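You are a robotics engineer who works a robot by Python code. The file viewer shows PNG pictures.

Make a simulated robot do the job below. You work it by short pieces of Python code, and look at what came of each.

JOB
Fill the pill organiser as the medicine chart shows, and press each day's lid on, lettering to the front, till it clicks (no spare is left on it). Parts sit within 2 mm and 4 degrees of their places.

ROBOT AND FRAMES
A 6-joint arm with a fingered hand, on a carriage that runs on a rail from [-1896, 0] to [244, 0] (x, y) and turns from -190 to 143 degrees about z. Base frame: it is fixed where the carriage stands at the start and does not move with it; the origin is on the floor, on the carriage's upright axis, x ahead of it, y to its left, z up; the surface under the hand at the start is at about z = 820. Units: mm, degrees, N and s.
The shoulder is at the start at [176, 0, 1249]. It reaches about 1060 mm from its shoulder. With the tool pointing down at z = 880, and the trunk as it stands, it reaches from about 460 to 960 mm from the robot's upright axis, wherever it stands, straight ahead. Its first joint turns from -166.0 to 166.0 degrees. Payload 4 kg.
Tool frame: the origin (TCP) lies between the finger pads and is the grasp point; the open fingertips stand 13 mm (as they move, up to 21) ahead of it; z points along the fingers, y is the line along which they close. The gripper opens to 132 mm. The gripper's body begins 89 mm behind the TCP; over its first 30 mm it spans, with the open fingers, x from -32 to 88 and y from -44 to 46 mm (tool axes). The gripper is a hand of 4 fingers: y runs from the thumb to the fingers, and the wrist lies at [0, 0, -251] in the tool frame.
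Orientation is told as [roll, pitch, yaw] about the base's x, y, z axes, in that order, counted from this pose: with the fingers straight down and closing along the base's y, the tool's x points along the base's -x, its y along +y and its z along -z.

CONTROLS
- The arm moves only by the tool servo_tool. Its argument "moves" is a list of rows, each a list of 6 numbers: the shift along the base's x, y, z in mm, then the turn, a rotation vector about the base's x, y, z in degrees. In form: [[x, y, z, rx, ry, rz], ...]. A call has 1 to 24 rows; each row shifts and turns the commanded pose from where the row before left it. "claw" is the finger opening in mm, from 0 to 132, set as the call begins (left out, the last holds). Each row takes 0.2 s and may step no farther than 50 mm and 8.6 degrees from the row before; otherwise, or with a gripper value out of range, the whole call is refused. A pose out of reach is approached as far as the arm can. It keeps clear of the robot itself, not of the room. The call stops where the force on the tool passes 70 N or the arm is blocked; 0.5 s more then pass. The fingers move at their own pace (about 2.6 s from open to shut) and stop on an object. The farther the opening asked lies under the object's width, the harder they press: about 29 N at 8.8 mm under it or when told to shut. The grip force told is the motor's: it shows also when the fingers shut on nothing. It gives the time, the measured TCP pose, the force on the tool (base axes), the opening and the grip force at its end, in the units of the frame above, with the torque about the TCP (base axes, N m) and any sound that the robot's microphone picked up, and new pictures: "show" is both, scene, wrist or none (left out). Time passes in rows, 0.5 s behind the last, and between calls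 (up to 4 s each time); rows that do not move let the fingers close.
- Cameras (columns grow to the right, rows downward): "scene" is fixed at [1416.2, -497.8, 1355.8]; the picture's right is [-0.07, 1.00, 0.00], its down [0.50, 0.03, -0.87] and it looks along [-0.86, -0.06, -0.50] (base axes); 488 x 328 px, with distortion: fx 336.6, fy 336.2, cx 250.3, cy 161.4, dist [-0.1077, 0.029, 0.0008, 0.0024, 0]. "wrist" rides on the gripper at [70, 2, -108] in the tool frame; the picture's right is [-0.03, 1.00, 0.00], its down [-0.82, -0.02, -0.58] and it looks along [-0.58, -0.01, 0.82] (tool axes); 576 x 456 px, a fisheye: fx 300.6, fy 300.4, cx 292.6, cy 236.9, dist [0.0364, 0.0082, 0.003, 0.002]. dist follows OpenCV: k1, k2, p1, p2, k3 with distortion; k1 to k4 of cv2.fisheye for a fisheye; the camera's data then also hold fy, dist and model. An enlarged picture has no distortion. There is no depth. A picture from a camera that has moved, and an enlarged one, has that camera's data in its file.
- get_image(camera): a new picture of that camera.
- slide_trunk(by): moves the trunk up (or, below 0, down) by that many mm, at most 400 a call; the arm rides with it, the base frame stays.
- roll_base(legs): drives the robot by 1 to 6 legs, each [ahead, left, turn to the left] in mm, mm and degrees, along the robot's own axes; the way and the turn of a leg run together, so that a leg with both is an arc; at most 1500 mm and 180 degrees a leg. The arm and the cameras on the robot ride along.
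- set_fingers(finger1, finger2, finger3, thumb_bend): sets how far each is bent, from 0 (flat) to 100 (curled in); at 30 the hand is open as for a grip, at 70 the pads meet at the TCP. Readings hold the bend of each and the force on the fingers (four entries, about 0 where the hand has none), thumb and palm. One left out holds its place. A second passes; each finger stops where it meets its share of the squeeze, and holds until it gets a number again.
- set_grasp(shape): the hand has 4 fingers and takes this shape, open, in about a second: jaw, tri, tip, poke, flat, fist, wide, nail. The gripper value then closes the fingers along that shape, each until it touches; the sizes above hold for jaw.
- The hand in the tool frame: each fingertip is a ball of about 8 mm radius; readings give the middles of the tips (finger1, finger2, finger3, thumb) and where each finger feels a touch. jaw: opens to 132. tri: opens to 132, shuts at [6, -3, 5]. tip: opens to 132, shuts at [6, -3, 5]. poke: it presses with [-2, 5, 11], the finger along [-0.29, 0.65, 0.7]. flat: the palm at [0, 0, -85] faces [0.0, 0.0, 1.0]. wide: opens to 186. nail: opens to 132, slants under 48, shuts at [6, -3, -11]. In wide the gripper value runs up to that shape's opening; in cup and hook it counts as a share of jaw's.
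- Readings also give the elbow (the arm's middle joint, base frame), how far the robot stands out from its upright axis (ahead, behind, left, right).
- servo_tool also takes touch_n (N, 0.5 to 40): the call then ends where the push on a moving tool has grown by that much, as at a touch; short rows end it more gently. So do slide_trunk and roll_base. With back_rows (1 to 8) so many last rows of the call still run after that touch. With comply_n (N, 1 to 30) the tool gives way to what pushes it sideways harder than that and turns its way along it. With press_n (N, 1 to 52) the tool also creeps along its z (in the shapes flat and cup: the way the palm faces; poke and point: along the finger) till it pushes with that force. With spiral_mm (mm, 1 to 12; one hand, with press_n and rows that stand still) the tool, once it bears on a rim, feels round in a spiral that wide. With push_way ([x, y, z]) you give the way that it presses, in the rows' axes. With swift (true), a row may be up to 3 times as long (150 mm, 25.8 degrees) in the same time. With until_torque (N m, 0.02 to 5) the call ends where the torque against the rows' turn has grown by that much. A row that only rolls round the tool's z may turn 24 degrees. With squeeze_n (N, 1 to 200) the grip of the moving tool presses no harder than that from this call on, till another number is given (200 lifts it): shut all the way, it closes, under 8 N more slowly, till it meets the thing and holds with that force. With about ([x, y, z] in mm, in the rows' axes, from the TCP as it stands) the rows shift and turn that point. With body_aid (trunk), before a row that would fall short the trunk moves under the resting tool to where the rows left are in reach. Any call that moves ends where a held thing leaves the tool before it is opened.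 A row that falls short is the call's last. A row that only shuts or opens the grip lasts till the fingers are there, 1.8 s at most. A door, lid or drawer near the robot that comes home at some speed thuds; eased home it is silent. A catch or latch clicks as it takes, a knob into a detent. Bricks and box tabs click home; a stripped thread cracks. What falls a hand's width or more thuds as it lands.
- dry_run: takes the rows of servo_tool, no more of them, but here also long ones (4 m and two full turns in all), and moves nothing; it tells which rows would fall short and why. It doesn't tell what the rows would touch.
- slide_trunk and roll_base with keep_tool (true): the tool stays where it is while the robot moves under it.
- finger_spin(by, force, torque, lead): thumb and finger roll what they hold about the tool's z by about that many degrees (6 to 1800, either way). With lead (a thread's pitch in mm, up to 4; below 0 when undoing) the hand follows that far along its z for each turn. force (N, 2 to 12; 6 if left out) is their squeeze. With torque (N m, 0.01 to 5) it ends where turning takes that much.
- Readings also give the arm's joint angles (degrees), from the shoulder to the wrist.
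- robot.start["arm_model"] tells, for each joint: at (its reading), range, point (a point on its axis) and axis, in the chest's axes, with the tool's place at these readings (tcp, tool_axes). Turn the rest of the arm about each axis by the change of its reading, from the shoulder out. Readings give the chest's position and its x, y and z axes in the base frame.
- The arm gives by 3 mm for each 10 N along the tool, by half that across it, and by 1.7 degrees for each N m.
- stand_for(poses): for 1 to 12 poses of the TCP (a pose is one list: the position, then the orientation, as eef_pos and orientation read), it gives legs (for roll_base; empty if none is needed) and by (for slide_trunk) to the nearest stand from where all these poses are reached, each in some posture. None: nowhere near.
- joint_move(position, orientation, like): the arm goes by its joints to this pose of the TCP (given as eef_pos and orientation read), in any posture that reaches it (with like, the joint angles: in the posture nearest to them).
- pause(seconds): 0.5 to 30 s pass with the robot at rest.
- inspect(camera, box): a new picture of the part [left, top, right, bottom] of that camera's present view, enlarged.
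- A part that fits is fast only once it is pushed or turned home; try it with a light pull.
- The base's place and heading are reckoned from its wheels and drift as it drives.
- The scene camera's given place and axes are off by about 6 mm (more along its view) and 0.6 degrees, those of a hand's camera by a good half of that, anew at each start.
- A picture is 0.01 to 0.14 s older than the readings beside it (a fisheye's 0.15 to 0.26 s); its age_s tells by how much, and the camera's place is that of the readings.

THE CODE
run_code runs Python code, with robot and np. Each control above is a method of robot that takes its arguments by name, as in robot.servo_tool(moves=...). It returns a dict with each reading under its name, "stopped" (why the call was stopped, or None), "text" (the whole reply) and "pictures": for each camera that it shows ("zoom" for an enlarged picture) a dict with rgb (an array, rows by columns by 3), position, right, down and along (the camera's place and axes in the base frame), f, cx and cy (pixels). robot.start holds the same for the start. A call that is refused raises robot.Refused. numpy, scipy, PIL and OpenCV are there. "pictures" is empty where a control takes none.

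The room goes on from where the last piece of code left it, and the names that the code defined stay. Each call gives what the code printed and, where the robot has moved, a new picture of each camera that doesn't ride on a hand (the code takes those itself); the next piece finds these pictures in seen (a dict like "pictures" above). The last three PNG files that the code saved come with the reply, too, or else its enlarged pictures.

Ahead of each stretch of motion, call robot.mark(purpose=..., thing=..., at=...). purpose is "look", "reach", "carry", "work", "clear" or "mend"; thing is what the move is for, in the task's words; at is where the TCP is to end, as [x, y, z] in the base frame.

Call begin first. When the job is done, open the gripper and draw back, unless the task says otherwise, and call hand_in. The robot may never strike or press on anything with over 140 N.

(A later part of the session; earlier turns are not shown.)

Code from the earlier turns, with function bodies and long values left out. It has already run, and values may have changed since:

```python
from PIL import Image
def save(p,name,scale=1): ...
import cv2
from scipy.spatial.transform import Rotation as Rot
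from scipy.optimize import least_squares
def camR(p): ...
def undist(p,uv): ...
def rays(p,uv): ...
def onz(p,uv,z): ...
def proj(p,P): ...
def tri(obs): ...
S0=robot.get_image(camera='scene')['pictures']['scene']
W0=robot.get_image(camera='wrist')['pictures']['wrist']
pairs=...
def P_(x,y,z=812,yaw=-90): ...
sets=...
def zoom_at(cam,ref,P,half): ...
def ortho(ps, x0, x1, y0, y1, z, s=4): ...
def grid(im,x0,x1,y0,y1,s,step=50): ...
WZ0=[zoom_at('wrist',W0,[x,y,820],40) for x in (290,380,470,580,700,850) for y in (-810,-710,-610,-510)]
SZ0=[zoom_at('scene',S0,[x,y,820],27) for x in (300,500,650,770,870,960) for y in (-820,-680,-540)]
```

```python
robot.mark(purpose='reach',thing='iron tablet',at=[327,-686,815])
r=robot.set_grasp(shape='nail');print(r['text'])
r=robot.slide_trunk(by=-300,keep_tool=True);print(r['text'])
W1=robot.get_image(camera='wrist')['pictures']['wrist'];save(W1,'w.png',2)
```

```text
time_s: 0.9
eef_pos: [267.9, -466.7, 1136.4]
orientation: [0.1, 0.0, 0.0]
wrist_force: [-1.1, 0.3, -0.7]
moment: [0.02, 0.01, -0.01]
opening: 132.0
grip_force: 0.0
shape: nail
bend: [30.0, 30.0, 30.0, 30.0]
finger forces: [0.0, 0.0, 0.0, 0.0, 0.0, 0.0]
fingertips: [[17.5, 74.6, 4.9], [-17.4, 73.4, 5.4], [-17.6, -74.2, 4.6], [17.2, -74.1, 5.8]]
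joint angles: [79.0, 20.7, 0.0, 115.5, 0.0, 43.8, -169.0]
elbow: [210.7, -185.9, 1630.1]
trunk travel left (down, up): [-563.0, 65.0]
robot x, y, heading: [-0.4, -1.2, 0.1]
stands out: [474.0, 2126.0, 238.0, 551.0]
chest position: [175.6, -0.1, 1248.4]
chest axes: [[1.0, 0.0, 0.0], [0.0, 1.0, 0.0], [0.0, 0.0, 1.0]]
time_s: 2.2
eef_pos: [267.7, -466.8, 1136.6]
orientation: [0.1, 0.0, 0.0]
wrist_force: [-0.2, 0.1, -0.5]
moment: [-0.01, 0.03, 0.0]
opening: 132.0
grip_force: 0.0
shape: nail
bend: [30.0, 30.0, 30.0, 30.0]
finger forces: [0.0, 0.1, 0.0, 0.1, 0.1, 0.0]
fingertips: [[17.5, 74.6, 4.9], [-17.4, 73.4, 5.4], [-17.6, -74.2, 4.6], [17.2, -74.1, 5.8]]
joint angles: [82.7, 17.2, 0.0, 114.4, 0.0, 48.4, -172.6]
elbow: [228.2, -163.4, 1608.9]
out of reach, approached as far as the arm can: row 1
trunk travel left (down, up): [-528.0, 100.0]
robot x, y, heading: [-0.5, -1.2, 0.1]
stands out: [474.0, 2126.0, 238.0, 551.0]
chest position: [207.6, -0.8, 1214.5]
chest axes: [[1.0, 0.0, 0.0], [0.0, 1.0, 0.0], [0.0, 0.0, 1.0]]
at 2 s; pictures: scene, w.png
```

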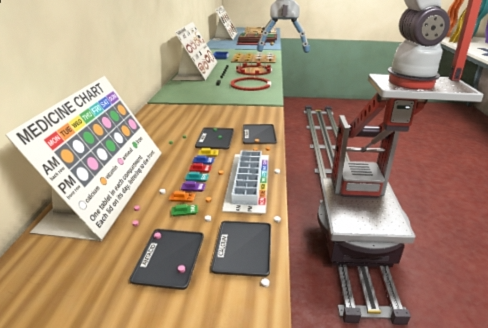

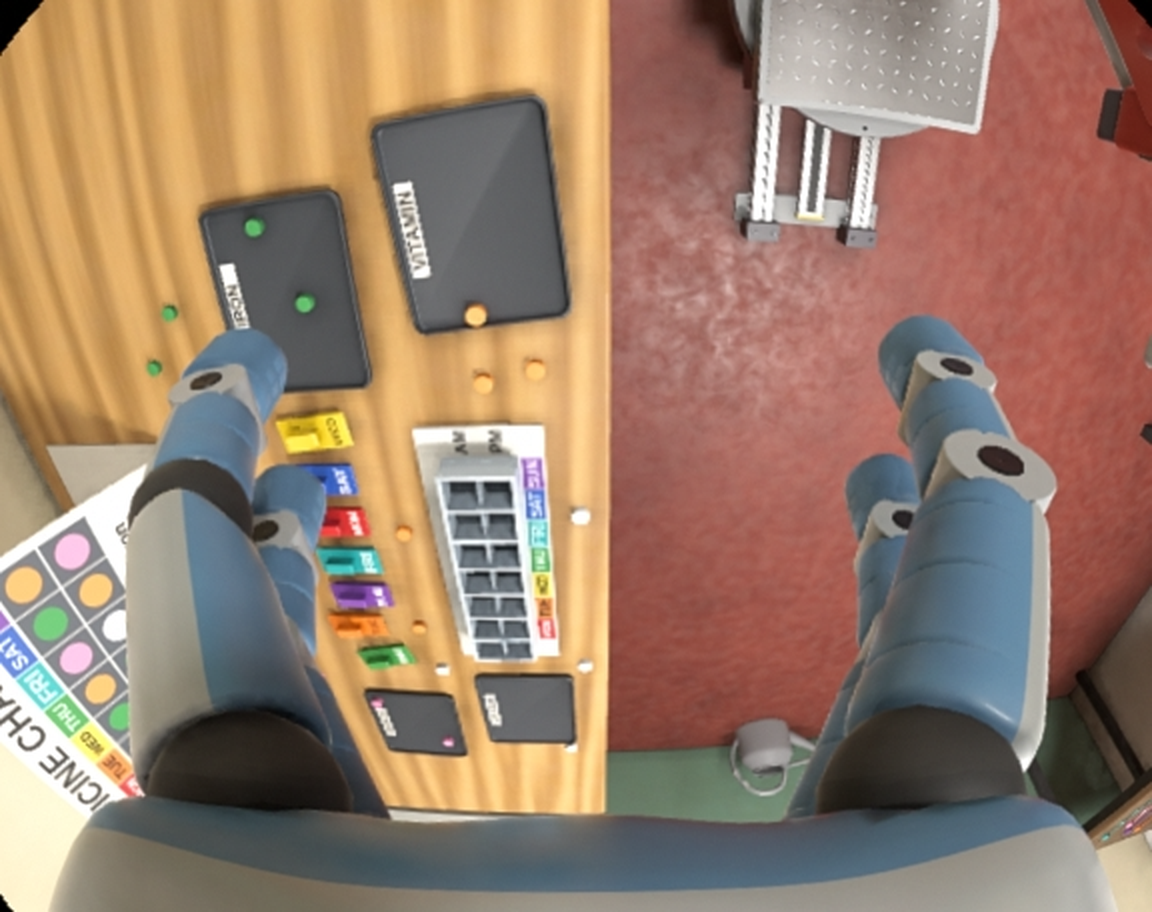

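```python
R0=np.diag([-1.,1,-1])
def Rof(o): return Rot.from_euler('xyz',o,degrees=True).as_matrix()@R0
st={'r':r}
def upd(r): st['r']=r; return r
def pos(): return np.array(st['r']['eef_pos'],float)
def ori(): return np.array(st['r']['orientation'],float)
def brief(r=None,tips=False):
    r=r or st['r']
    print('t',r['time_s'],'pos',r['eef_pos'],'ori',r['orientation'],'F',r['wrist_force'],'M',r['moment'],'open',r['opening'],'grip',r['grip_force'],'ff',r['finger forces'],'stop',r['stopped'])
    if tips: print('  tips',r['fingertips'],'j',r['joint angles'])
    known=('time_s','eef_pos','orientation','wrist_force','moment','opening','grip_force','shape','bend','finger forces','fingertips','joint angles','elbow','trunk travel','robot x','stands out','chest')
    for l in r['text'].split('\n'):
        if not l.startswith(known): print('  >>',l)
def rows_to(wps,o=(0,0,-90),step=40,rstep=8,turn=(0,1),ease=True,start=None,o0=None):
    p0=pos() if start is None else np.array(start,float)
    pts=np.array([p0]+[np.array(w,float) for w in wps])
    seg=np.linalg.norm(np.diff(pts,axis=0),axis=1);L=np.r_[0,np.cumsum(seg)]
    rv=(Rot.from_euler('xyz',o,degrees=True)*Rot.from_euler('xyz',ori() if o0 is None else o0,degrees=True).inv()).as_rotvec(degrees=True)
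    for n in range(1,60):
        w=np.ones(n)
        if ease and n>=3: w[0]=.6;w[-1]=.45
        if ease and n>=5: w[-2]=.8;w[-1]=.35
        f=np.r_[0,np.cumsum(w)/w.sum()]
        g=np.clip((f-turn[0])/(turn[1]-turn[0]),0,1)
        if np.diff(f).max()*L[-1]<=step and np.diff(g).max()*np.linalg.norm(rv)<=rstep: break
    Q=np.array([np.interp(f*L[-1],L,pts[:,i]) for i in range(3)]).T
    return np.c_[np.diff(Q,axis=0),np.diff(g)[:,None]*rv].round(3).tolist()
def go(wps,o=(0,0,-90),step=40,turn=(0,1),extra=0,**kw):
    rows=rows_to(wps,o,step,turn=turn)+[[0]*6]*extra
    return upd(robot.servo_tool(moves=rows,**kw))
robot.mark(purpose='reach',thing='iron tablet',at=[327,-686,815])
go([[400,-450,1090]],o=(0,0,-60),claw=26);brief(tips=True)
upd(robot.slide_trunk(by=-266,keep_tool=True));print(st['r']['text'])
W1=robot.get_image(camera='wrist')['pictures']['wrist'];save(W1,'w.png',2)
```

```text
t 4.5 pos [400.0, -451.4, 1089.4] ori [-0.2, 0.4, -59.8] F [-0.9, -0.4, -0.9] M [-0.03, 0.01, -0.03] open 28.1 grip 3.5 ff [0.1, 0.0, 0.0, 0.0, 0.1, 0.1] stop None
  tips [[18.1, 19.7, -11.9], [-18.1, 18.7, -12.0], [-18.1, -19.8, -12.5], [17.7, -22.6, -12.4]] j [66.7, 23.5, 0.0, 113.2, -0.3, 43.6, -96.6]
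  >> joints allow a turn about the tool's z of: [270.0, -70.0]
time_s: 8.9
eef_pos: [399.3, -451.1, 1091.0]
orientation: [-0.2, 0.2, -60.2]
wrist_force: [0.2, -0.5, 0.1]
moment: [0.0, 0.02, 0.0]
opening: 24.5
grip_force: 0.1
shape: nail
bend: [68.0, 68.0, 68.0, 51.0]
finger forces: [0.0, 0.0, 0.1, 0.1, 0.0, 0.0]
fingertips: [[18.0, 21.0, -11.0], [-17.5, 21.4, -10.9], [-18.1, -21.3, -11.0], [17.3, -20.9, -11.3]]
joint angles: [79.5, 5.7, 0.0, 94.3, -0.2, 80.2, -109.2]
elbow: [334.2, -80.5, 1369.1]
trunk travel left (down, up): [-262.0, 366.0]
robot x, y, heading: [-0.4, -1.2, 0.1]
stands out: [476.0, 2126.0, 238.0, 511.0]
chest position: [317.2, 1.4, 949.7]
chest axes: [[1.0, 0.0, 0.0], [0.0, 1.0, 0.0], [0.0, 0.0, 1.0]]
at 9 s; pictures: scene, w.png
```

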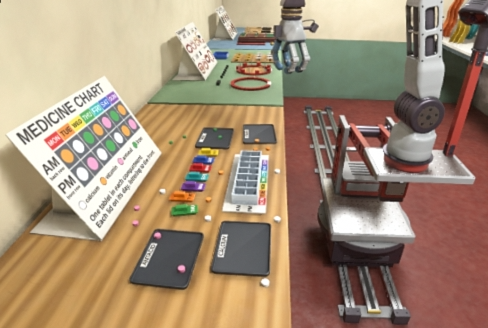

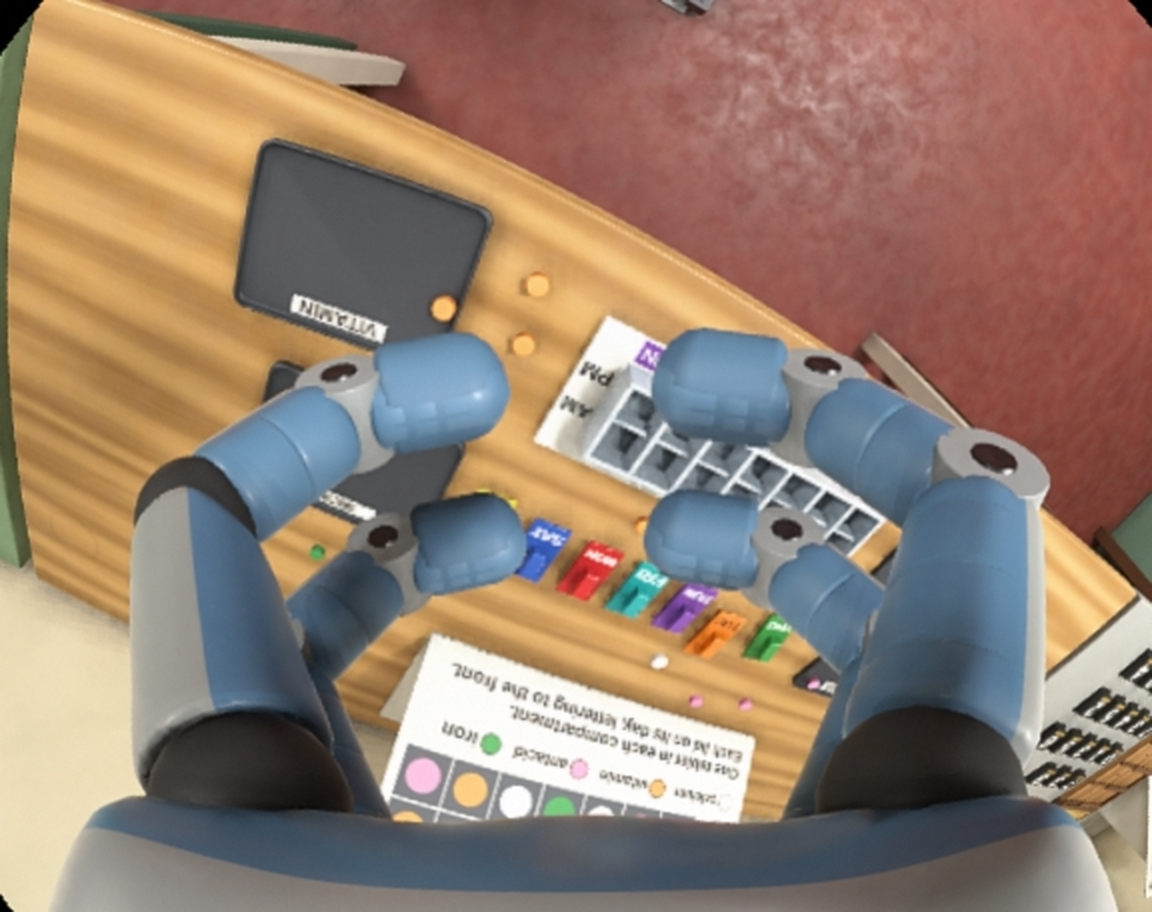

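```python
S1=seen['scene']
p=zoom_at('scene',S1,[400,-451,1120],27);save(p,'z1.png',2);SZf=p
r=robot.inspect(camera='wrist',box=[170,140,410,320]);save(r['pictures']['zoom'],'z2.png',2);WZf=r['pictures']['zoom']
r=robot.inspect(camera='scene',box=[330,90,488,240]);save(r['pictures']['zoom'],'z3.png',2)
def tool2base(r,P): return np.array(r['eef_pos'])+np.asarray(P,float)@Rof(r['orientation']).T
T=tool2base(st['r'],st['r']['fingertips']);print(T,proj(WZf,T)*2,proj(SZf,T)*2,WZf['f'],SZf['f'])
print((W1['position']-pos())@Rof(ori()), camR(W1).T@Rof(ori()))
```

```text
[[ 408.63 -425.06 1101.99]
 [ 426.62 -455.66 1101.76]
 [ 389.86 -477.41 1102.01]
 [ 372.62 -446.49 1102.43]] [[835.75 436.43]
 [810.91 757.85]
 [378.39 771.57]
 [332.25 457.48]] [[583.67 413.83]
 [464.59 430.91]
 [376.3  391.71]
 [494.06 375.66]] 664.9 1954.1
[  70.38    2.14 -109.26] [[-0.03  1.    0.  ]
 [-0.82 -0.02 -0.58]
 [-0.58 -0.02  0.82]]
at 9 s; pictures: z1.png, z2.png, z3.png
```

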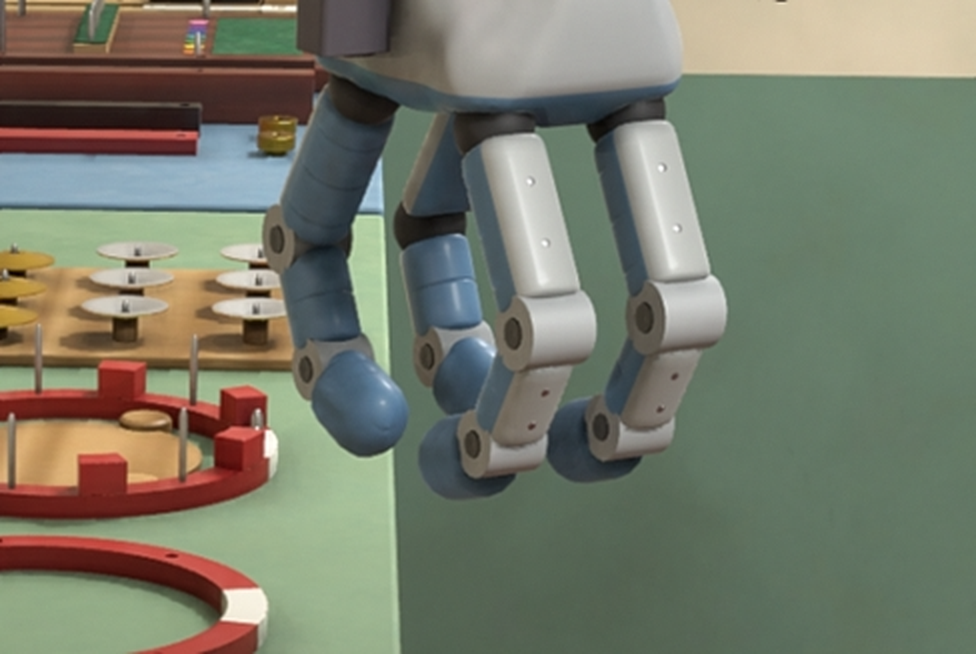

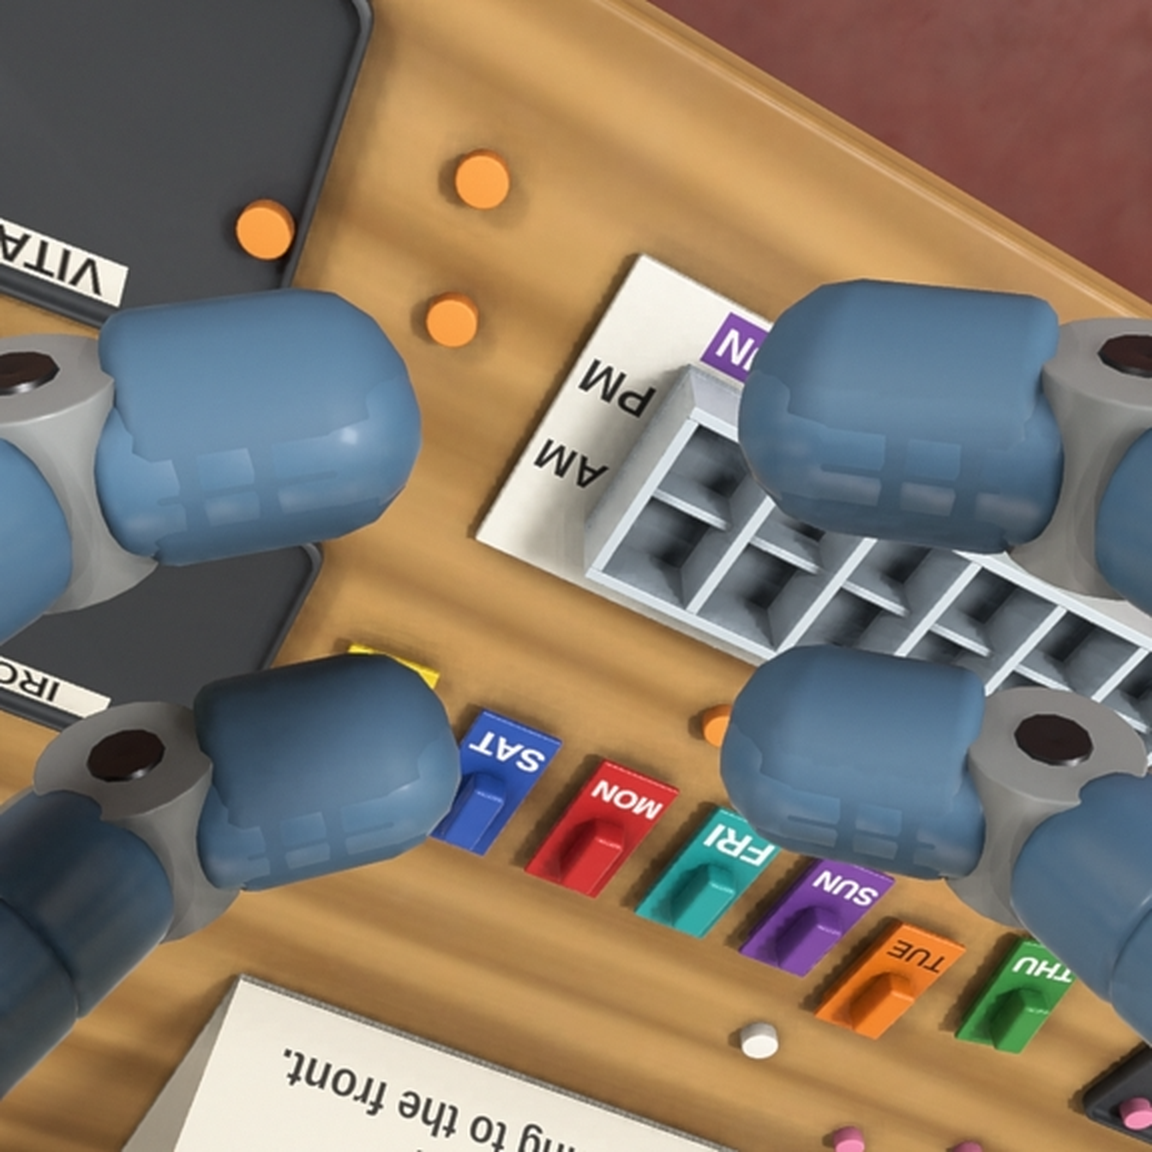

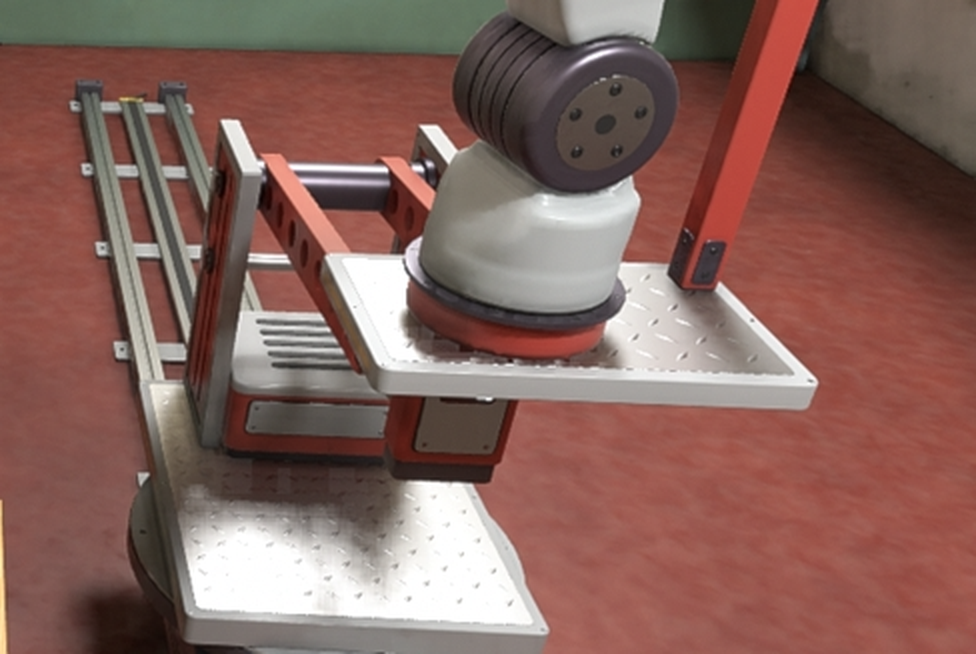

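```python
r=robot.get_image(camera='wrist');print([k for k in r.keys()]);W1=r['pictures']['wrist'];print(W1['position'])
def tiles(ref,pts,half=45):
    out=[]
    for P in pts:
        uv=proj(ref,P)[0]
        if 20<uv[0]<556 and 20<uv[1]<436: out.append(zoom_at('wrist',ref,P,half))
    return out
WZ1=tiles(W1,[[x,y,820] for x in (290,380,470,580,700,850) for y in (-810,-710,-610,-510)],40)
robot.mark(purpose='reach',thing='vitamin tablet',at=[397,-510,815])
upd(robot.roll_base(legs=[[244,0,0],[0,0,-30]]));print(st['r']['text'])
W2=robot.get_image(camera='wrist')['pictures']['wrist'];save(W2,'w.png',2)
```

```text
['stopped', 'text', 'taken', 'pictures']
[ 366.7 -389.1 1200.5]
time_s: 12.2
eef_pos: [365.1, -590.3, 1090.0]
orientation: [-0.1, 0.2, -90.3]
wrist_force: [0.1, 0.2, -0.2]
moment: [-0.02, -0.01, 0.02]
opening: 24.5
grip_force: 0.0
shape: nail
bend: [68.0, 68.0, 68.0, 51.0]
finger forces: [0.0, 0.0, 0.1, 0.0, 0.1, 0.0]
fingertips: [[18.0, 21.0, -11.0], [-17.5, 21.4, -10.9], [-18.1, -21.3, -11.0], [17.3, -20.9, -11.3]]
joint angles: [79.5, 5.7, 0.0, 94.4, -0.2, 80.1, -109.2]
elbow: [492.4, -235.9, 1368.8]
trunk travel left (down, up): [-265.0, 364.0]
robot x, y, heading: [247.9, 1.6, -30.1]
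stands out: [476.0, 2118.0, 239.0, 1301.0]
chest position: [520.1, -158.9, 949.9]
chest axes: [[0.8655, -0.5009, 0.0], [0.5009, 0.8655, 0.0], [0.0, 0.0, 1.0]]
at 12 s; pictures: scene, w.png
```

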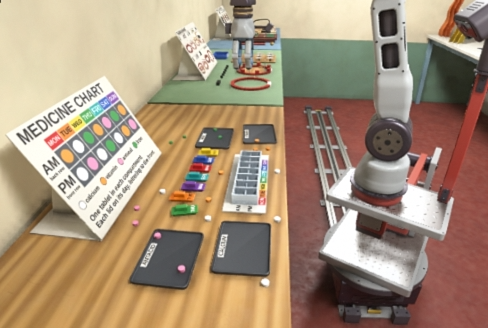

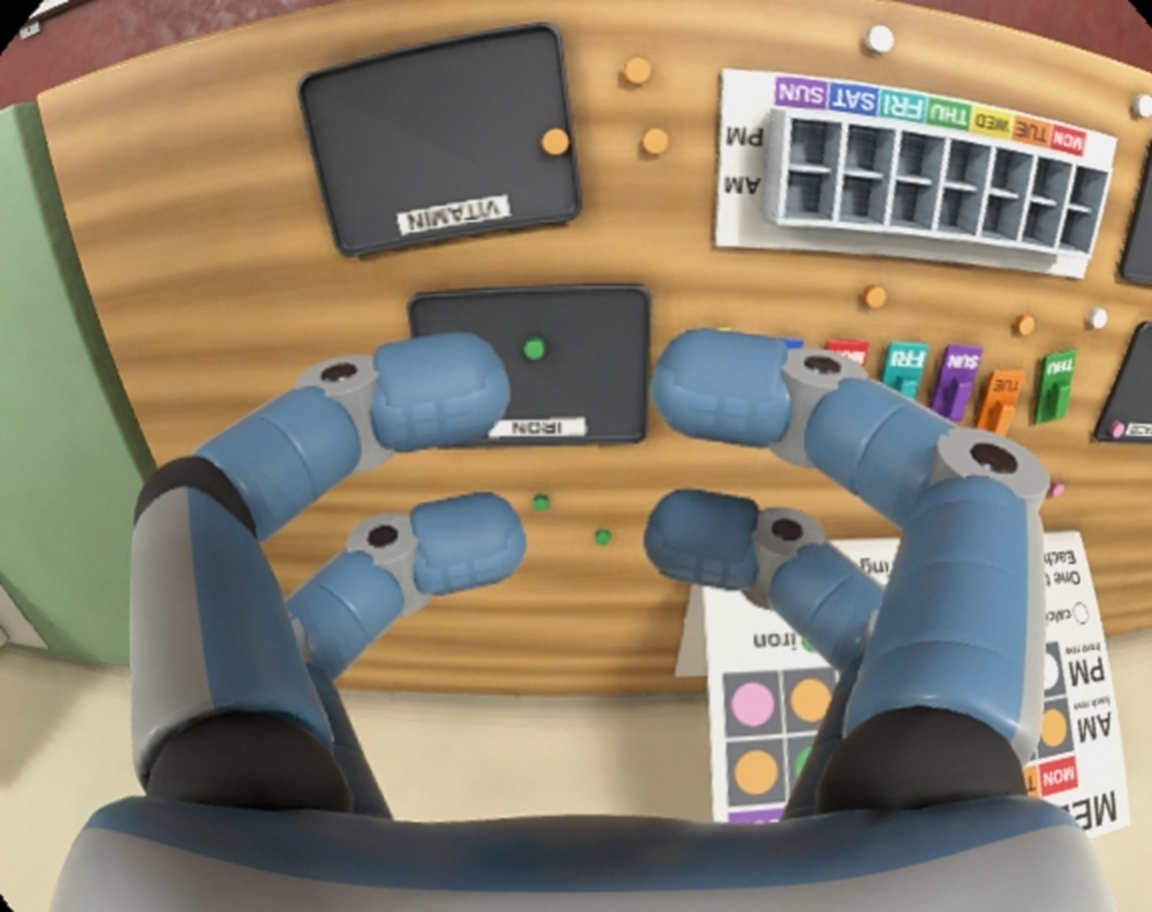

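```python
print(W2['position'],(W2['position']-pos())@Rof(ori()))
WZ2=tiles(W2,[[x,y,820] for x in (290,380,470,560,650,740,850) for y in (-830,-720,-610,-510)],40)
Image.fromarray(grid(ortho(WZ2,220,1020,-900,-440,817,2),220,1020,-900,-440,2)).save('o1.png')
Image.fromarray(grid(ortho(WZ1,220,1020,-900,-440,817,2),220,1020,-900,-440,2)).save('o2.png')
```

```text
[ 369.2 -521.5 1196.9] [  69.19    3.55 -106.67]
at 12 s; pictures: o1.png, o2.png
```

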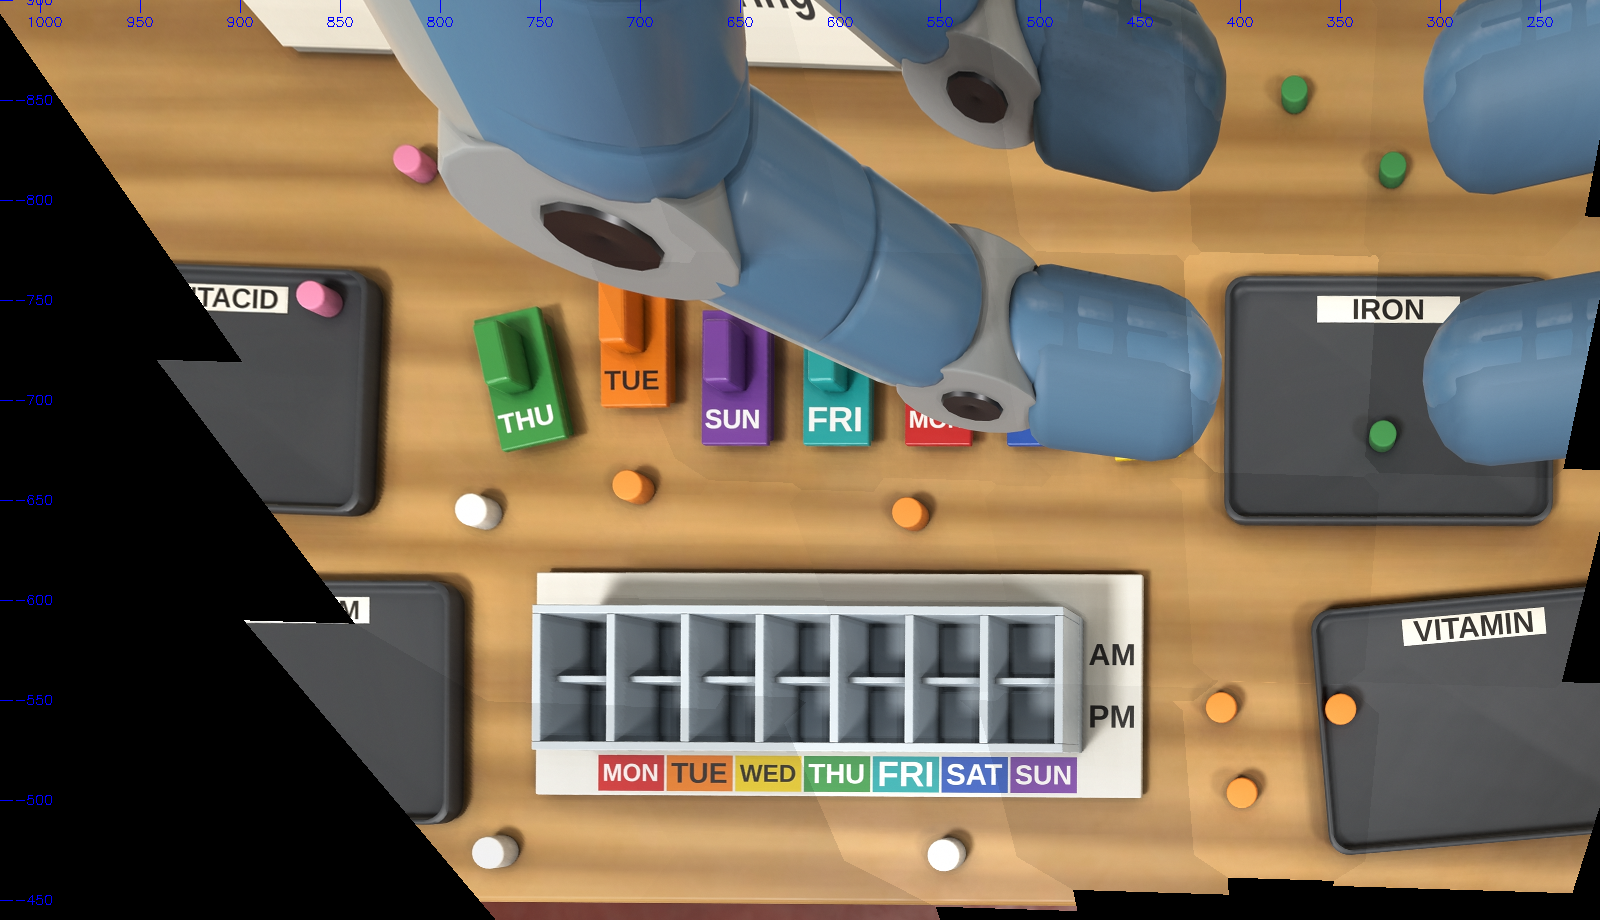

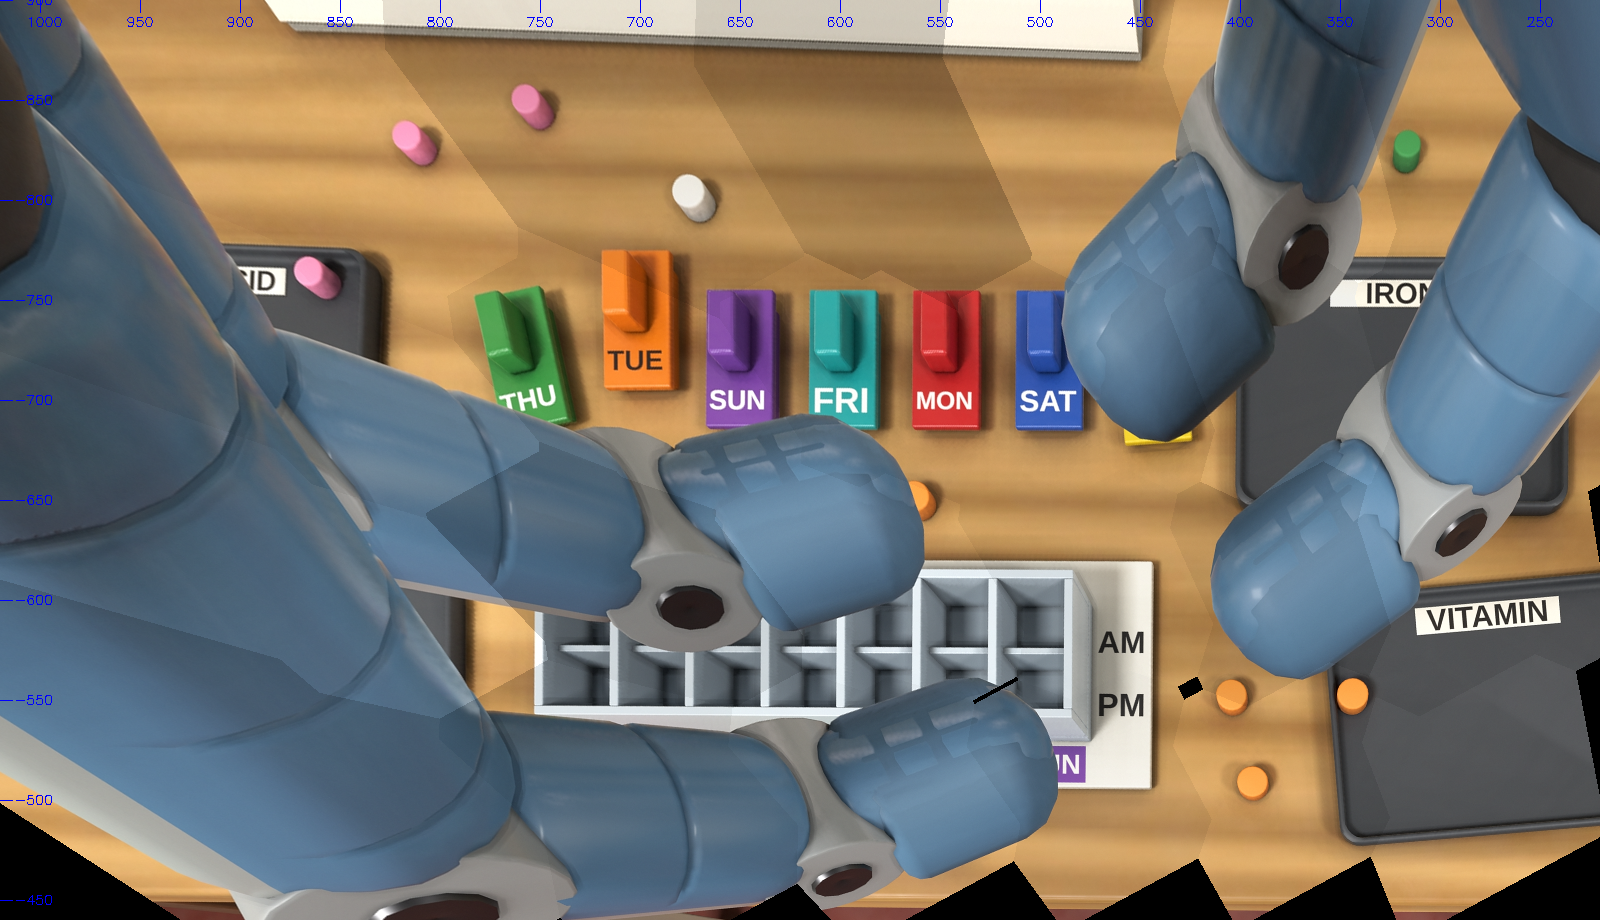

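```python
print([tuple(p['position']) for p in WZ2[:4]],[tuple(p['position']) for p in WZ1[:3]])
r=robot.get_image(camera='wrist');print(r['taken'],r['text'],{k:v for k,v in r['pictures']['wrist'].items() if k!='rgb'})
AM=robot.start['arm_model']
def fk(r):
    q=np.array(r['joint angles'])-np.array(AM['at'])
    p=np.array(AM['tcp'],float);R=np.array(AM['tool_axes'],float).T
    for i in range(6,-1,-1):
        a=np.array(AM['axis'][i],float)
        if np.linalg.norm(a)<.5: continue
        Q=Rot.from_rotvec(a/np.linalg.norm(a)*q[i],degrees=True).as_matrix();c=np.array(AM['point'][i])
        p=c+Q@(p-c);R=Q@R
    C=np.array(r['chest axes'],float).T
    return np.array(r['chest position'])+C@p, C@R
def eul(R): return Rot.from_matrix(R@R0.T).as_euler('xyz',degrees=True)
for rr in (robot.start,st['r']):
    p,R=fk(rr);print(p,eul(R),rr['eef_pos'],rr['orientation'])
np.set_printoptions(precision=4)
print(camR(W0).T@Rof(robot.start['orientation']),(W0['position']-np.array(robot.start['eef_pos']))@Rof(robot.start['orientation']))
print(camR(W2).T@Rof(ori()))
print(camR(W1).T@Rof([-.2,.2,-60.2]))
np.set_printoptions(precision=2)
```

```text
[(np.float64(369.2), np.float64(-521.5), np.float64(1196.9)), (np.float64(369.2), np.float64(-521.5), np.float64(1196.9)), (np.float64(369.2), np.float64(-521.5), np.float64(1196.9)), (np.float64(369.2), np.float64(-521.5), np.float64(1196.9))] [(np.float64(366.7), np.float64(-389.1), np.float64(1200.5)), (np.float64(366.7), np.float64(-389.1), np.float64(1200.5)), (np.float64(366.7), np.float64(-389.1), np.float64(1200.5))]
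 taken {'position': array([ 369.2, -521.5, 1196.9]), 'right': array([ 1.  , -0.03, -0.  ]), 'down': array([-0.02, -0.82,  0.57]), 'along': array([-0.02, -0.57, -0.82]), 'f': 300.6, 'cx': 292.6, 'cy': 236.9, 'fy': 300.4, 'dist': array([0.04, 0.01, 0.  , 0.  ]), 'model': 'fisheye', 'age_s': 0.22}
[ 266.55 -467.8  1135.85] [-0.01  0.    0.01] [267.9, -466.8, 1136.4] [0.1, 0.0, 0.0]
[ 365.9  -590.44 1089.94] [ -0.13   0.25 -90.32] [365.1, -590.3, 1090.0] [-0.1, 0.2, -90.3]
[[-0.0258  0.9997  0.0021]
 [-0.8164 -0.0198 -0.5772]
 [-0.577  -0.0166  0.8166]] [  70.2       0.788  -107.6988]
[[-0.0255  0.9996  0.0007]
 [-0.8166 -0.0203 -0.5768]
 [-0.5767 -0.0153  0.8169]]
[[-0.0272  0.9997  0.0011]
 [-0.816  -0.0215 -0.5777]
 [-0.5774 -0.0165  0.8163]]
at 12 s; pictures: none, as the robot has not moved
```

```python
from scipy import ndimage as ndi
from scipy.optimize import minimize
def best_tile(ts,P):
    b=None;bm=-1e9
    for p in ts:
        if (np.asarray(P)-p['position'])@p['along']<10: continue
        uv=proj(p,P)[0];H,W=p['rgb'].shape[:2];m=min(uv[0],W-1-uv[0],uv[1],H-1-uv[1])
        if m>bm: b,bm=p,m
    return b,bm
def patch(p,c,half,s):
    a=np.arange(-half*s,half*s+1)/s
    X,Y=np.meshgrid(c[0]-a,c[1]+a);P=np.stack([X,Y,np.full_like(X,c[2])],-1).reshape(-1,3)
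    uv=proj(p,P).reshape(X.shape+(2,)).astype(np.float32)
    return cv2.remap(np.asarray(p['rgb']).astype(np.float32),uv[...,0],uv[...,1],cv2.INTER_CUBIC,borderMode=cv2.BORDER_REPLICATE)
RAD={'g':6.5,'o':7.5,'w':8.,'p':7.}
def fit_tab(p,c,rad,h=7.,search=9,s=8,free=True):
    half=int(search+rad+16)
    im=patch(p,c,half,s)
    lab=cv2.cvtColor(np.clip(im/255,0,1),cv2.COLOR_RGB2LAB);lab[...,0]*=.6
    lab=cv2.GaussianBlur(lab,(0,0),.25*s)
    cam=np.array(p['position']);k=(cam[2]-c[2])/(cam[2]-c[2]+h)
    th=np.linspace(0,2*np.pi,72,endpoint=False);n=np.c_[np.cos(th),np.sin(th)]
    def samp(Q): 
        co=[(Q[...,1]-c[1]+half)*s,(c[0]-Q[...,0]+half)*s]
        return np.stack([ndi.map_coordinates(lab[...,i],co,order=1,mode='nearest') for i in range(3)],-1)
    dv=cam[:2]-c[:2];dn=dv/(np.linalg.norm(dv)+1e-6)
    near=(n@dn)>min(1,rad/ (np.linalg.norm(dv)+1e-6))
    def outline(xy,r,hh):
        k=(cam[2]-c[2])/(cam[2]-c[2]+hh)
        top=xy[...,None,:]+r*n;bot=cam[:2]+(top-cam[:2])*k
        return np.where(near[:,None],bot,top)
    def score(xy,r,hh,d=.45):
        Q=outline(xy,r,hh);g=np.linalg.norm(samp(Q+d*n)-samp(Q-d*n),axis=-1)
        return np.sqrt(g+.5).mean(-1)
    a=np.arange(-search,search+.1,.5);G=np.stack(np.meshgrid(a,a),-1).reshape(-1,2)+c[:2]
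    sc=score(G,rad,h,.8);x0=G[sc.argmax()]
    if free:
        res=minimize(lambda v:-score(v[:2],v[2],v[3])+.02*(v[3]-h)**2,np.r_[x0,rad,h],method='Nelder-Mead',options={'initial_simplex':np.r_[x0,rad,h]+np.r_[np.zeros((1,4)),.4*np.eye(4)],'xatol':.01});v=res.x
    else:
        res=minimize(lambda v:-score(v[:2],v[2],h),np.r_[x0,rad],method='Nelder-Mead',options={'initial_simplex':np.r_[x0,rad]+np.r_[np.zeros((1,3)),.4*np.eye(3)],'xatol':.01});v=np.r_[res.x,h]
    vis=np.clip(im,0,255).astype(np.uint8)
    for q in outline(v[:2],v[2],v[3]): cv2.circle(vis,(int(round((c[0]-q[0]+half)*s)),int(round((q[1]-c[1]+half)*s))),1,(255,0,0),-1)
    return np.r_[v[:2],c[2]],v[2],v[3],-res.fun,vis
TAB={'g1':(262,-713,827),'g2':(327,-685,827),'g3':(322,-820,824),'g4':(370,-857,824),'o1':(348,-550,827),'o2':(397,-509,824),'o3':(407,-551,824),'o4':(562,-647,824),'o5':(700,-660,824),'w1':(544,-478,824),'w2':(770,-478,824),'w3':(778,-648,824),'w4':(967,-503,824),'w5':(672,-797,824),'p1':(854,-754,827),'p2':(948,-676,827),'p3':(752,-841,824),'p4':(811,-822,824)}
VIS={'S':list(TAB),'0':'g1 g2 g3 g4 o1 o2 o3 o4 o5 w1 w2 w3 p1 p2'.split(),'1':'g3 o1 o2 o3 w5 p1 p3 p4'.split(),'2':'g2 g3 g4 o1 o2 o3 o4 o5 w1 w2 w3 p1 p4'.split()}
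TS={'S':SZ0,'0':WZ0,'1':WZ1,'2':WZ2}
OBS=[];ims=[]
for v in TS:
    for k in VIS[v]:
        c=np.array(TAB[k],float);p,m=best_tile(TS[v],c)
        X,rr,hh,sc,vis=fit_tab(p,c,RAD[k[0]],search=12)
        print(v,k,X,round(rr,2),round(hh,2),round(sc,2),int(m))
        OBS.append((v,k,undist(p,proj(p,X))[0]))
        vis=cv2.resize(vis,(160,160),interpolation=cv2.INTER_AREA);cv2.putText(vis,v+k,(2,14),0,.5,(0,0,255),1);ims.append(vis)
def sheet(ims,n,name):
    ims=list(ims)
    while len(ims)%n: ims.append(np.zeros_like(ims[0]))
    Image.fromarray(np.vstack([np.hstack(ims[i:i+n]) for i in range(0,len(ims),n)])).save(name)
sheet(ims,9,'o1.png')
```

```text
S g1 [ 271.33 -710.6   827.  ] 6.49 6.88 3.53 127
S g2 [ 334.76 -681.82  827.  ] 6.39 6.87 3.53 152
S g3 [ 331.96 -814.37  824.  ] 6.35 6.86 3.65 150
S g4 [ 379.7 -852.   824. ] 6.37 6.84 3.71 117
S o1 [ 353.84 -548.4   827.  ] 7.44 3.91 3.92 136
S o2 [ 403.63 -507.45  824.  ] 7.35 7.14 2.95 91
S o3 [ 413.58 -549.34  824.  ] 7.39 4.4 3.2 85
S o4 [ 567.35 -645.14  824.  ] 7.28 7.33 3.11 104
S o5 [ 704.79 -658.59  824.  ] 7.37 7.1 3.29 107
S w1 [ 549.23 -476.33  824.  ] 7.91 6.96 3.71 123
S w2 [ 773.03 -476.58  824.  ] 7.9 7.08 4.09 89
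S w3 [ 781.98 -646.74  824.  ] 7.93 7.03 4.28 156
S w4 [ 969.26 -499.55  824.  ] 7.91 7.22 4.51 133
S w5 [ 677.03 -793.11  824.  ] 7.93 6.91 4.0 144
S p1 [ 855.85 -751.36  827.  ] 6.94 6.97 4.77 68
S p2 [ 949.32 -672.16  827.  ] 6.97 6.85 4.83 119
S p3 [ 756.36 -838.32  824.  ] 6.91 6.98 4.33 126
S p4 [ 814.32 -820.81  824.  ] 6.95 6.84 4.46 109
0 g1 [ 263.09 -715.    827.  ] 6.49 6.63 5.64 214
0 g2 [ 328.09 -686.11  827.  ] 6.47 6.7 5.64 122
0 g3 [ 322.22 -820.51  824.  ] 6.44 7.02 4.93 164
0 g4 [ 371.06 -858.82  824.  ] 6.42 7.15 5.1 161
0 o1 [ 348.96 -551.21  827.  ] 7.47 6.86 6.93 92
0 o2 [ 397.23 -509.98  824.  ] 7.36 6.77 4.5 199
0 o3 [ 407.45 -552.28  824.  ] 7.38 6.6 4.64 124
0 o4 [ 562.72 -649.66  824.  ] 7.3 6.97 4.25 158
0 o5 [ 701.84 -663.75  824.  ] 7.33 6.88 3.72 149
0 w1 [ 544.17 -479.78  824.  ] 7.85 7.09 4.54 169
0 w2 [ 770.33 -481.43  824.  ] 7.87 7.12 4.17 155
0 w3 [ 779.95 -652.07  824.  ] 7.76 7.78 4.15 168
0 p1 [ 857.63 -757.77  827.  ] 6.98 7.15 4.02 204
0 p2 [ 950.74 -678.48  827.  ] 6.93 7.16 4.15 158
1 g3 [ 317.36 -820.47  824.  ] 6.49 7.2 5.16 166
1 o1 [ 344.37 -549.18  827.  ] 7.51 6.74 6.94 68
1 o2 [ 393.53 -507.4   824.  ] 7.43 6.52 5.06 198
1 o3 [ 403.9  -549.93  824.  ] 7.45 6.39 4.94 44
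1 w5 [ 670.49 -797.36  824.  ] 7.94 7.12 4.44 222
1 p1 [ 853.06 -755.03  827.  ] 7.01 7.04 4.55 201
1 p3 [ 750.34 -842.59  824.  ] 6.89 7.3 4.49 200
1 p4 [ 808.79 -824.61  824.  ] 6.97 7.04 4.56 164
2 g2 [ 329.7  -679.24  827.  ] 6.41 6.62 5.79 113
2 g3 [ 324.44 -812.38  824.  ] 6.41 6.95 5.35 149
2 g4 [ 372.97 -849.75  824.  ] 6.4 6.97 5.36 189
2 o1 [ 350.3  -545.16  827.  ] 7.49 6.8 7.54 35
2 o2 [ 398.88 -504.03  824.  ] 7.4 6.78 5.45 207
2 o3 [ 409.11 -546.18  824.  ] 7.36 6.59 5.56 40
2 o4 [ 563.14 -641.93  824.  ] 7.29 6.77 4.71 103
2 o5 [ 700.4  -655.25  824.  ] 7.28 6.79 4.14 148
2 w1 [ 545.16 -473.51  824.  ] 7.86 6.8 4.62 171
2 w2 [ 768.79 -474.72  824.  ] 7.77 7.0 4.63 87
2 w3 [ 777.18 -643.22  824.  ] 7.76 7.11 4.69 153
2 p1 [ 852.07 -746.78  827.  ] 6.83 7.0 4.8 130
2 p4 [ 808.4  -815.47  824.  ] 6.85 7.14 4.66 185
at 12 s; pictures: o1.png
```

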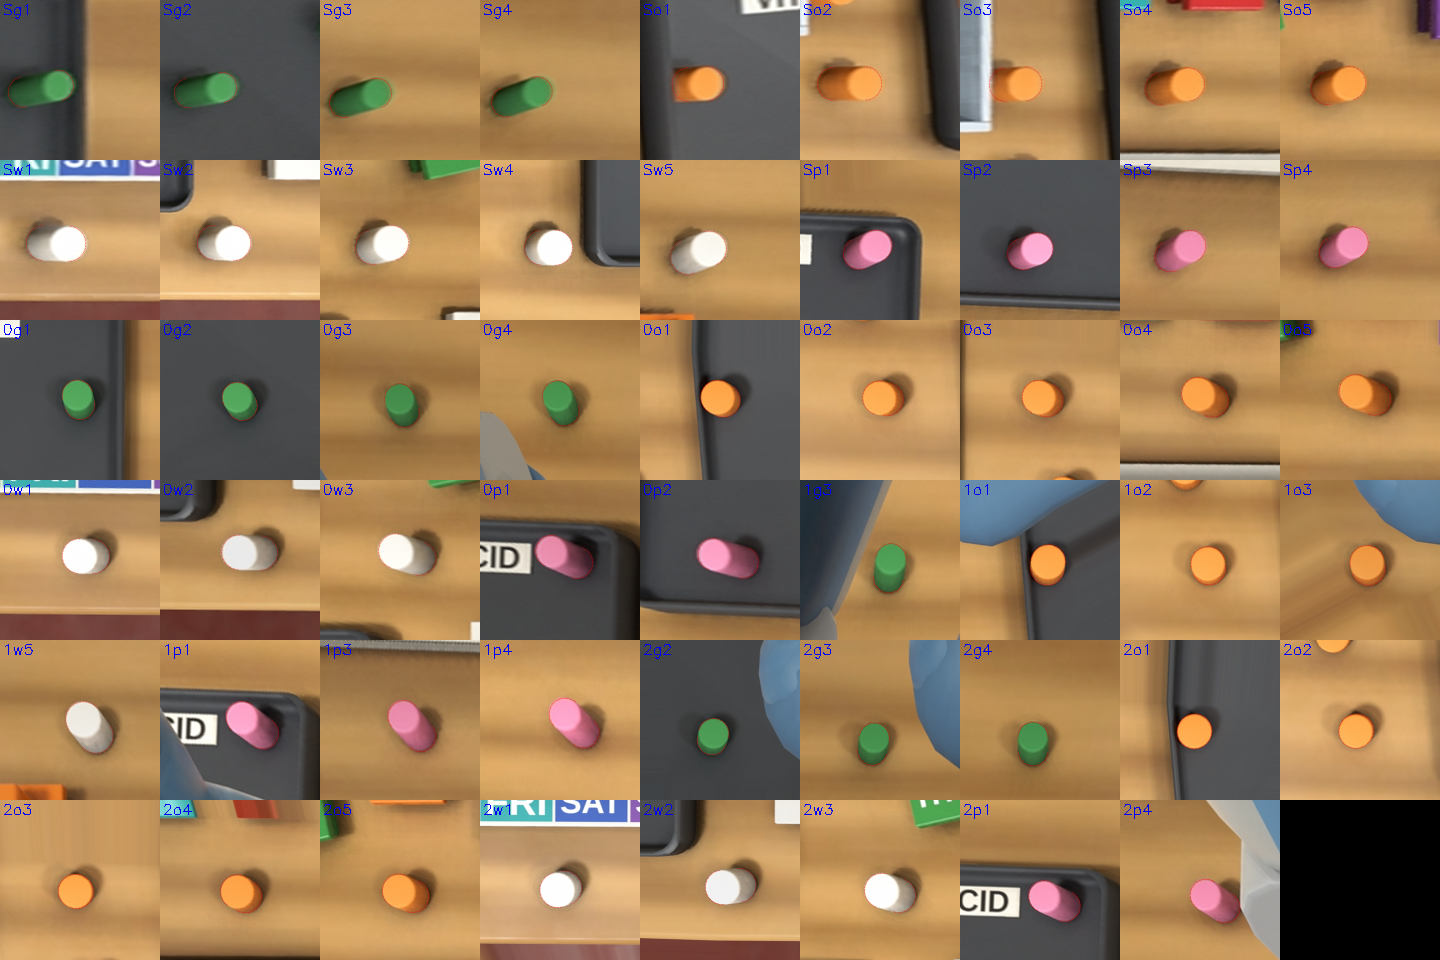

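```python
OBS=[o for o in OBS if (o[0],o[1]) not in (('S','o1'),('S','o3'))]
CN=np.array([[-.0262,.9997,.0013],[-.8163,-.0205,-.5772],[-.5771,-.0161,.8166]]).T
u_,_,v_=np.linalg.svd(CN);CN=u_@v_;CT=np.array([70.,2.,-108.])
def toolpose(r,p,usefk=True):
    R=Rot.from_matrix([Rof(r['orientation']),camR(p)@CN.T]).mean().as_matrix()
    est=[np.array(r['eef_pos'],float),np.array(p['position'])-R@CT];w=[1,.5]
    if usefk and 'joint angles' in r: est.append(fk(r)[0]);w.append(.7)
    return np.average(est,axis=0,weights=w),R
VIEW={'0':toolpose(robot.start,W0),'1':toolpose({'eef_pos':[399.3,-451.1,1091.0],'orientation':[-.2,.2,-60.2]},W1),'2':toolpose(st['r'],W2)}
PRE={'0','1','S'}
TRAY={'g1','g2','o1','p1','p2'}
def rv(v): return Rot.from_rotvec(v,degrees=True).as_matrix()
PAR={'zt':np.array([817.]),'tray':np.array([3.]),'he':np.zeros(6),'sc':np.zeros(6),'base':np.zeros(3)}
for k in TAB: PAR[k]=np.array(TAB[k][:2],float)
for v in VIEW: PAR['v'+v]=np.zeros(6)
def campose(v,Q=None):
    Q=Q or PAR
    if v=='S':
        o=np.array(S0['position'])+Q['sc'][:3];R=rv(Q['sc'][3:])@camR(S0)
    else:
        t,Rt=VIEW[v];d=Q['v'+v];t=t+d[:3];Rt=rv(d[3:])@Rt
        o=t+Rt@(CT+Q['he'][:3]);R=Rt@rv(Q['he'][3:])@CN
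    if v in PRE:
        B=rv([0,0,Q['base'][2]]);c=np.array([244.,0,0]);o=c+B@(o-c)+np.r_[Q['base'][:2],0];R=B@R
    return o,R
def tabP(k,Q=None):
    Q=Q or PAR
    return np.r_[Q[k],Q['zt'][0]+7+(Q['tray'][0] if k in TRAY else 0)]
EXTRA=[]
def resid(Q):
    res=[];C={v:campose(v,Q) for v in list(VIEW)+['S']}
    for v,k,n in OBS:
        o,R=C[v];c=R.T@(tabP(k,Q)-o);d=n/np.linalg.norm(n);D=np.linalg.norm(c)
        res.append(np.cross(d,c)/(0.08+D*.0002))
    res+=[Q['he']/[3,3,3,.4,.4,.4],Q['sc']/[8,6,6,.6,.6,.6],Q['base']/[5,5,.5]]
    for v in VIEW: res.append(Q['v'+v]/[.6,.6,.6,.07,.07,.07])
    for f in EXTRA: res.append(f(Q,C))
    return np.concatenate(res)
def solve(keys=None,show=True):
    keys=keys or list(PAR);sz=np.cumsum([0]+[len(PAR[k]) for k in keys])
    def un(x):
        Q=dict(PAR);Q.update({k:x[sz[i]:sz[i+1]] for i,k in enumerate(keys)});return Q
    s=least_squares(lambda x:resid(un(x)),np.concatenate([PAR[k] for k in keys]),loss='soft_l1',x_scale='jac')
    PAR.update(un(s.x));sd=np.sqrt(np.diag(np.linalg.pinv(s.jac.T@s.jac)))
    SD={k:sd[sz[i]:sz[i+1]] for i,k in enumerate(keys)}
    if show: print('rms',np.sqrt(np.mean(s.fun**2)))
    return SD
SD=solve()
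for k in PAR: print(k,PAR[k],SD[k])
```

```text
rms 0.25258768067742426
zt [819.63] [4.]
tray [3.97] [0.15]
he [-0.59  1.02 -0.65 -0.4  -0.01 -0.18] [1.34 1.28 2.84 0.06 0.07 0.24]
sc [-2.19  0.01 -2.75 -0.01  0.35 -0.16] [7.23 4.45 3.06 0.06 0.04 0.24]
base [ 2.86 -0.04  0.15] [1.59 1.36 0.09]
g1 [ 268.62 -707.73] [1.1  1.19]
g2 [ 332.87 -678.83] [1.15 1.15]
g3 [ 327.93 -812.12] [1.32 1.56]
g4 [ 376.43 -849.58] [1.53 1.78]
o1 [ 353.   -545.31] [1.31 1.39]
o2 [ 401.33 -504.24] [1.55 1.61]
o3 [ 411.73 -546.25] [1.52 1.45]
o4 [ 566.42 -641.95] [2.26 1.65]
o5 [ 704.89 -655.22] [3.12 2.13]
w1 [ 547.87 -473.23] [2.32 2.01]
w2 [ 773.57 -473.58] [3.67 2.67]
w3 [ 782.62 -643.17] [3.62 2.42]
w4 [ 970.27 -496.46] [4.9  3.32]
w5 [ 677.04 -789.58] [2.99 2.23]
p1 [ 857.8  -746.86] [4.11 2.79]
p2 [ 951.11 -667.97] [4.72 3.09]
p3 [ 756.72 -834.34] [3.52 2.63]
p4 [ 814.96 -816.65] [3.87 2.78]
v0 [-0.03  0.01  0.29 -0.03 -0.05  0.02] [0.59 0.59 0.53 0.07 0.07 0.06]
v1 [ 0.08 -0.01 -0.9   0.07  0.01 -0.02] [0.59 0.58 0.8  0.09 0.05 0.06]
v2 [-0.04  0.    0.29 -0.01 -0.03  0.  ] [0.6  0.6  0.52 0.06 0.06 0.07]
at 12 s; pictures: none, as the robot has not moved
```

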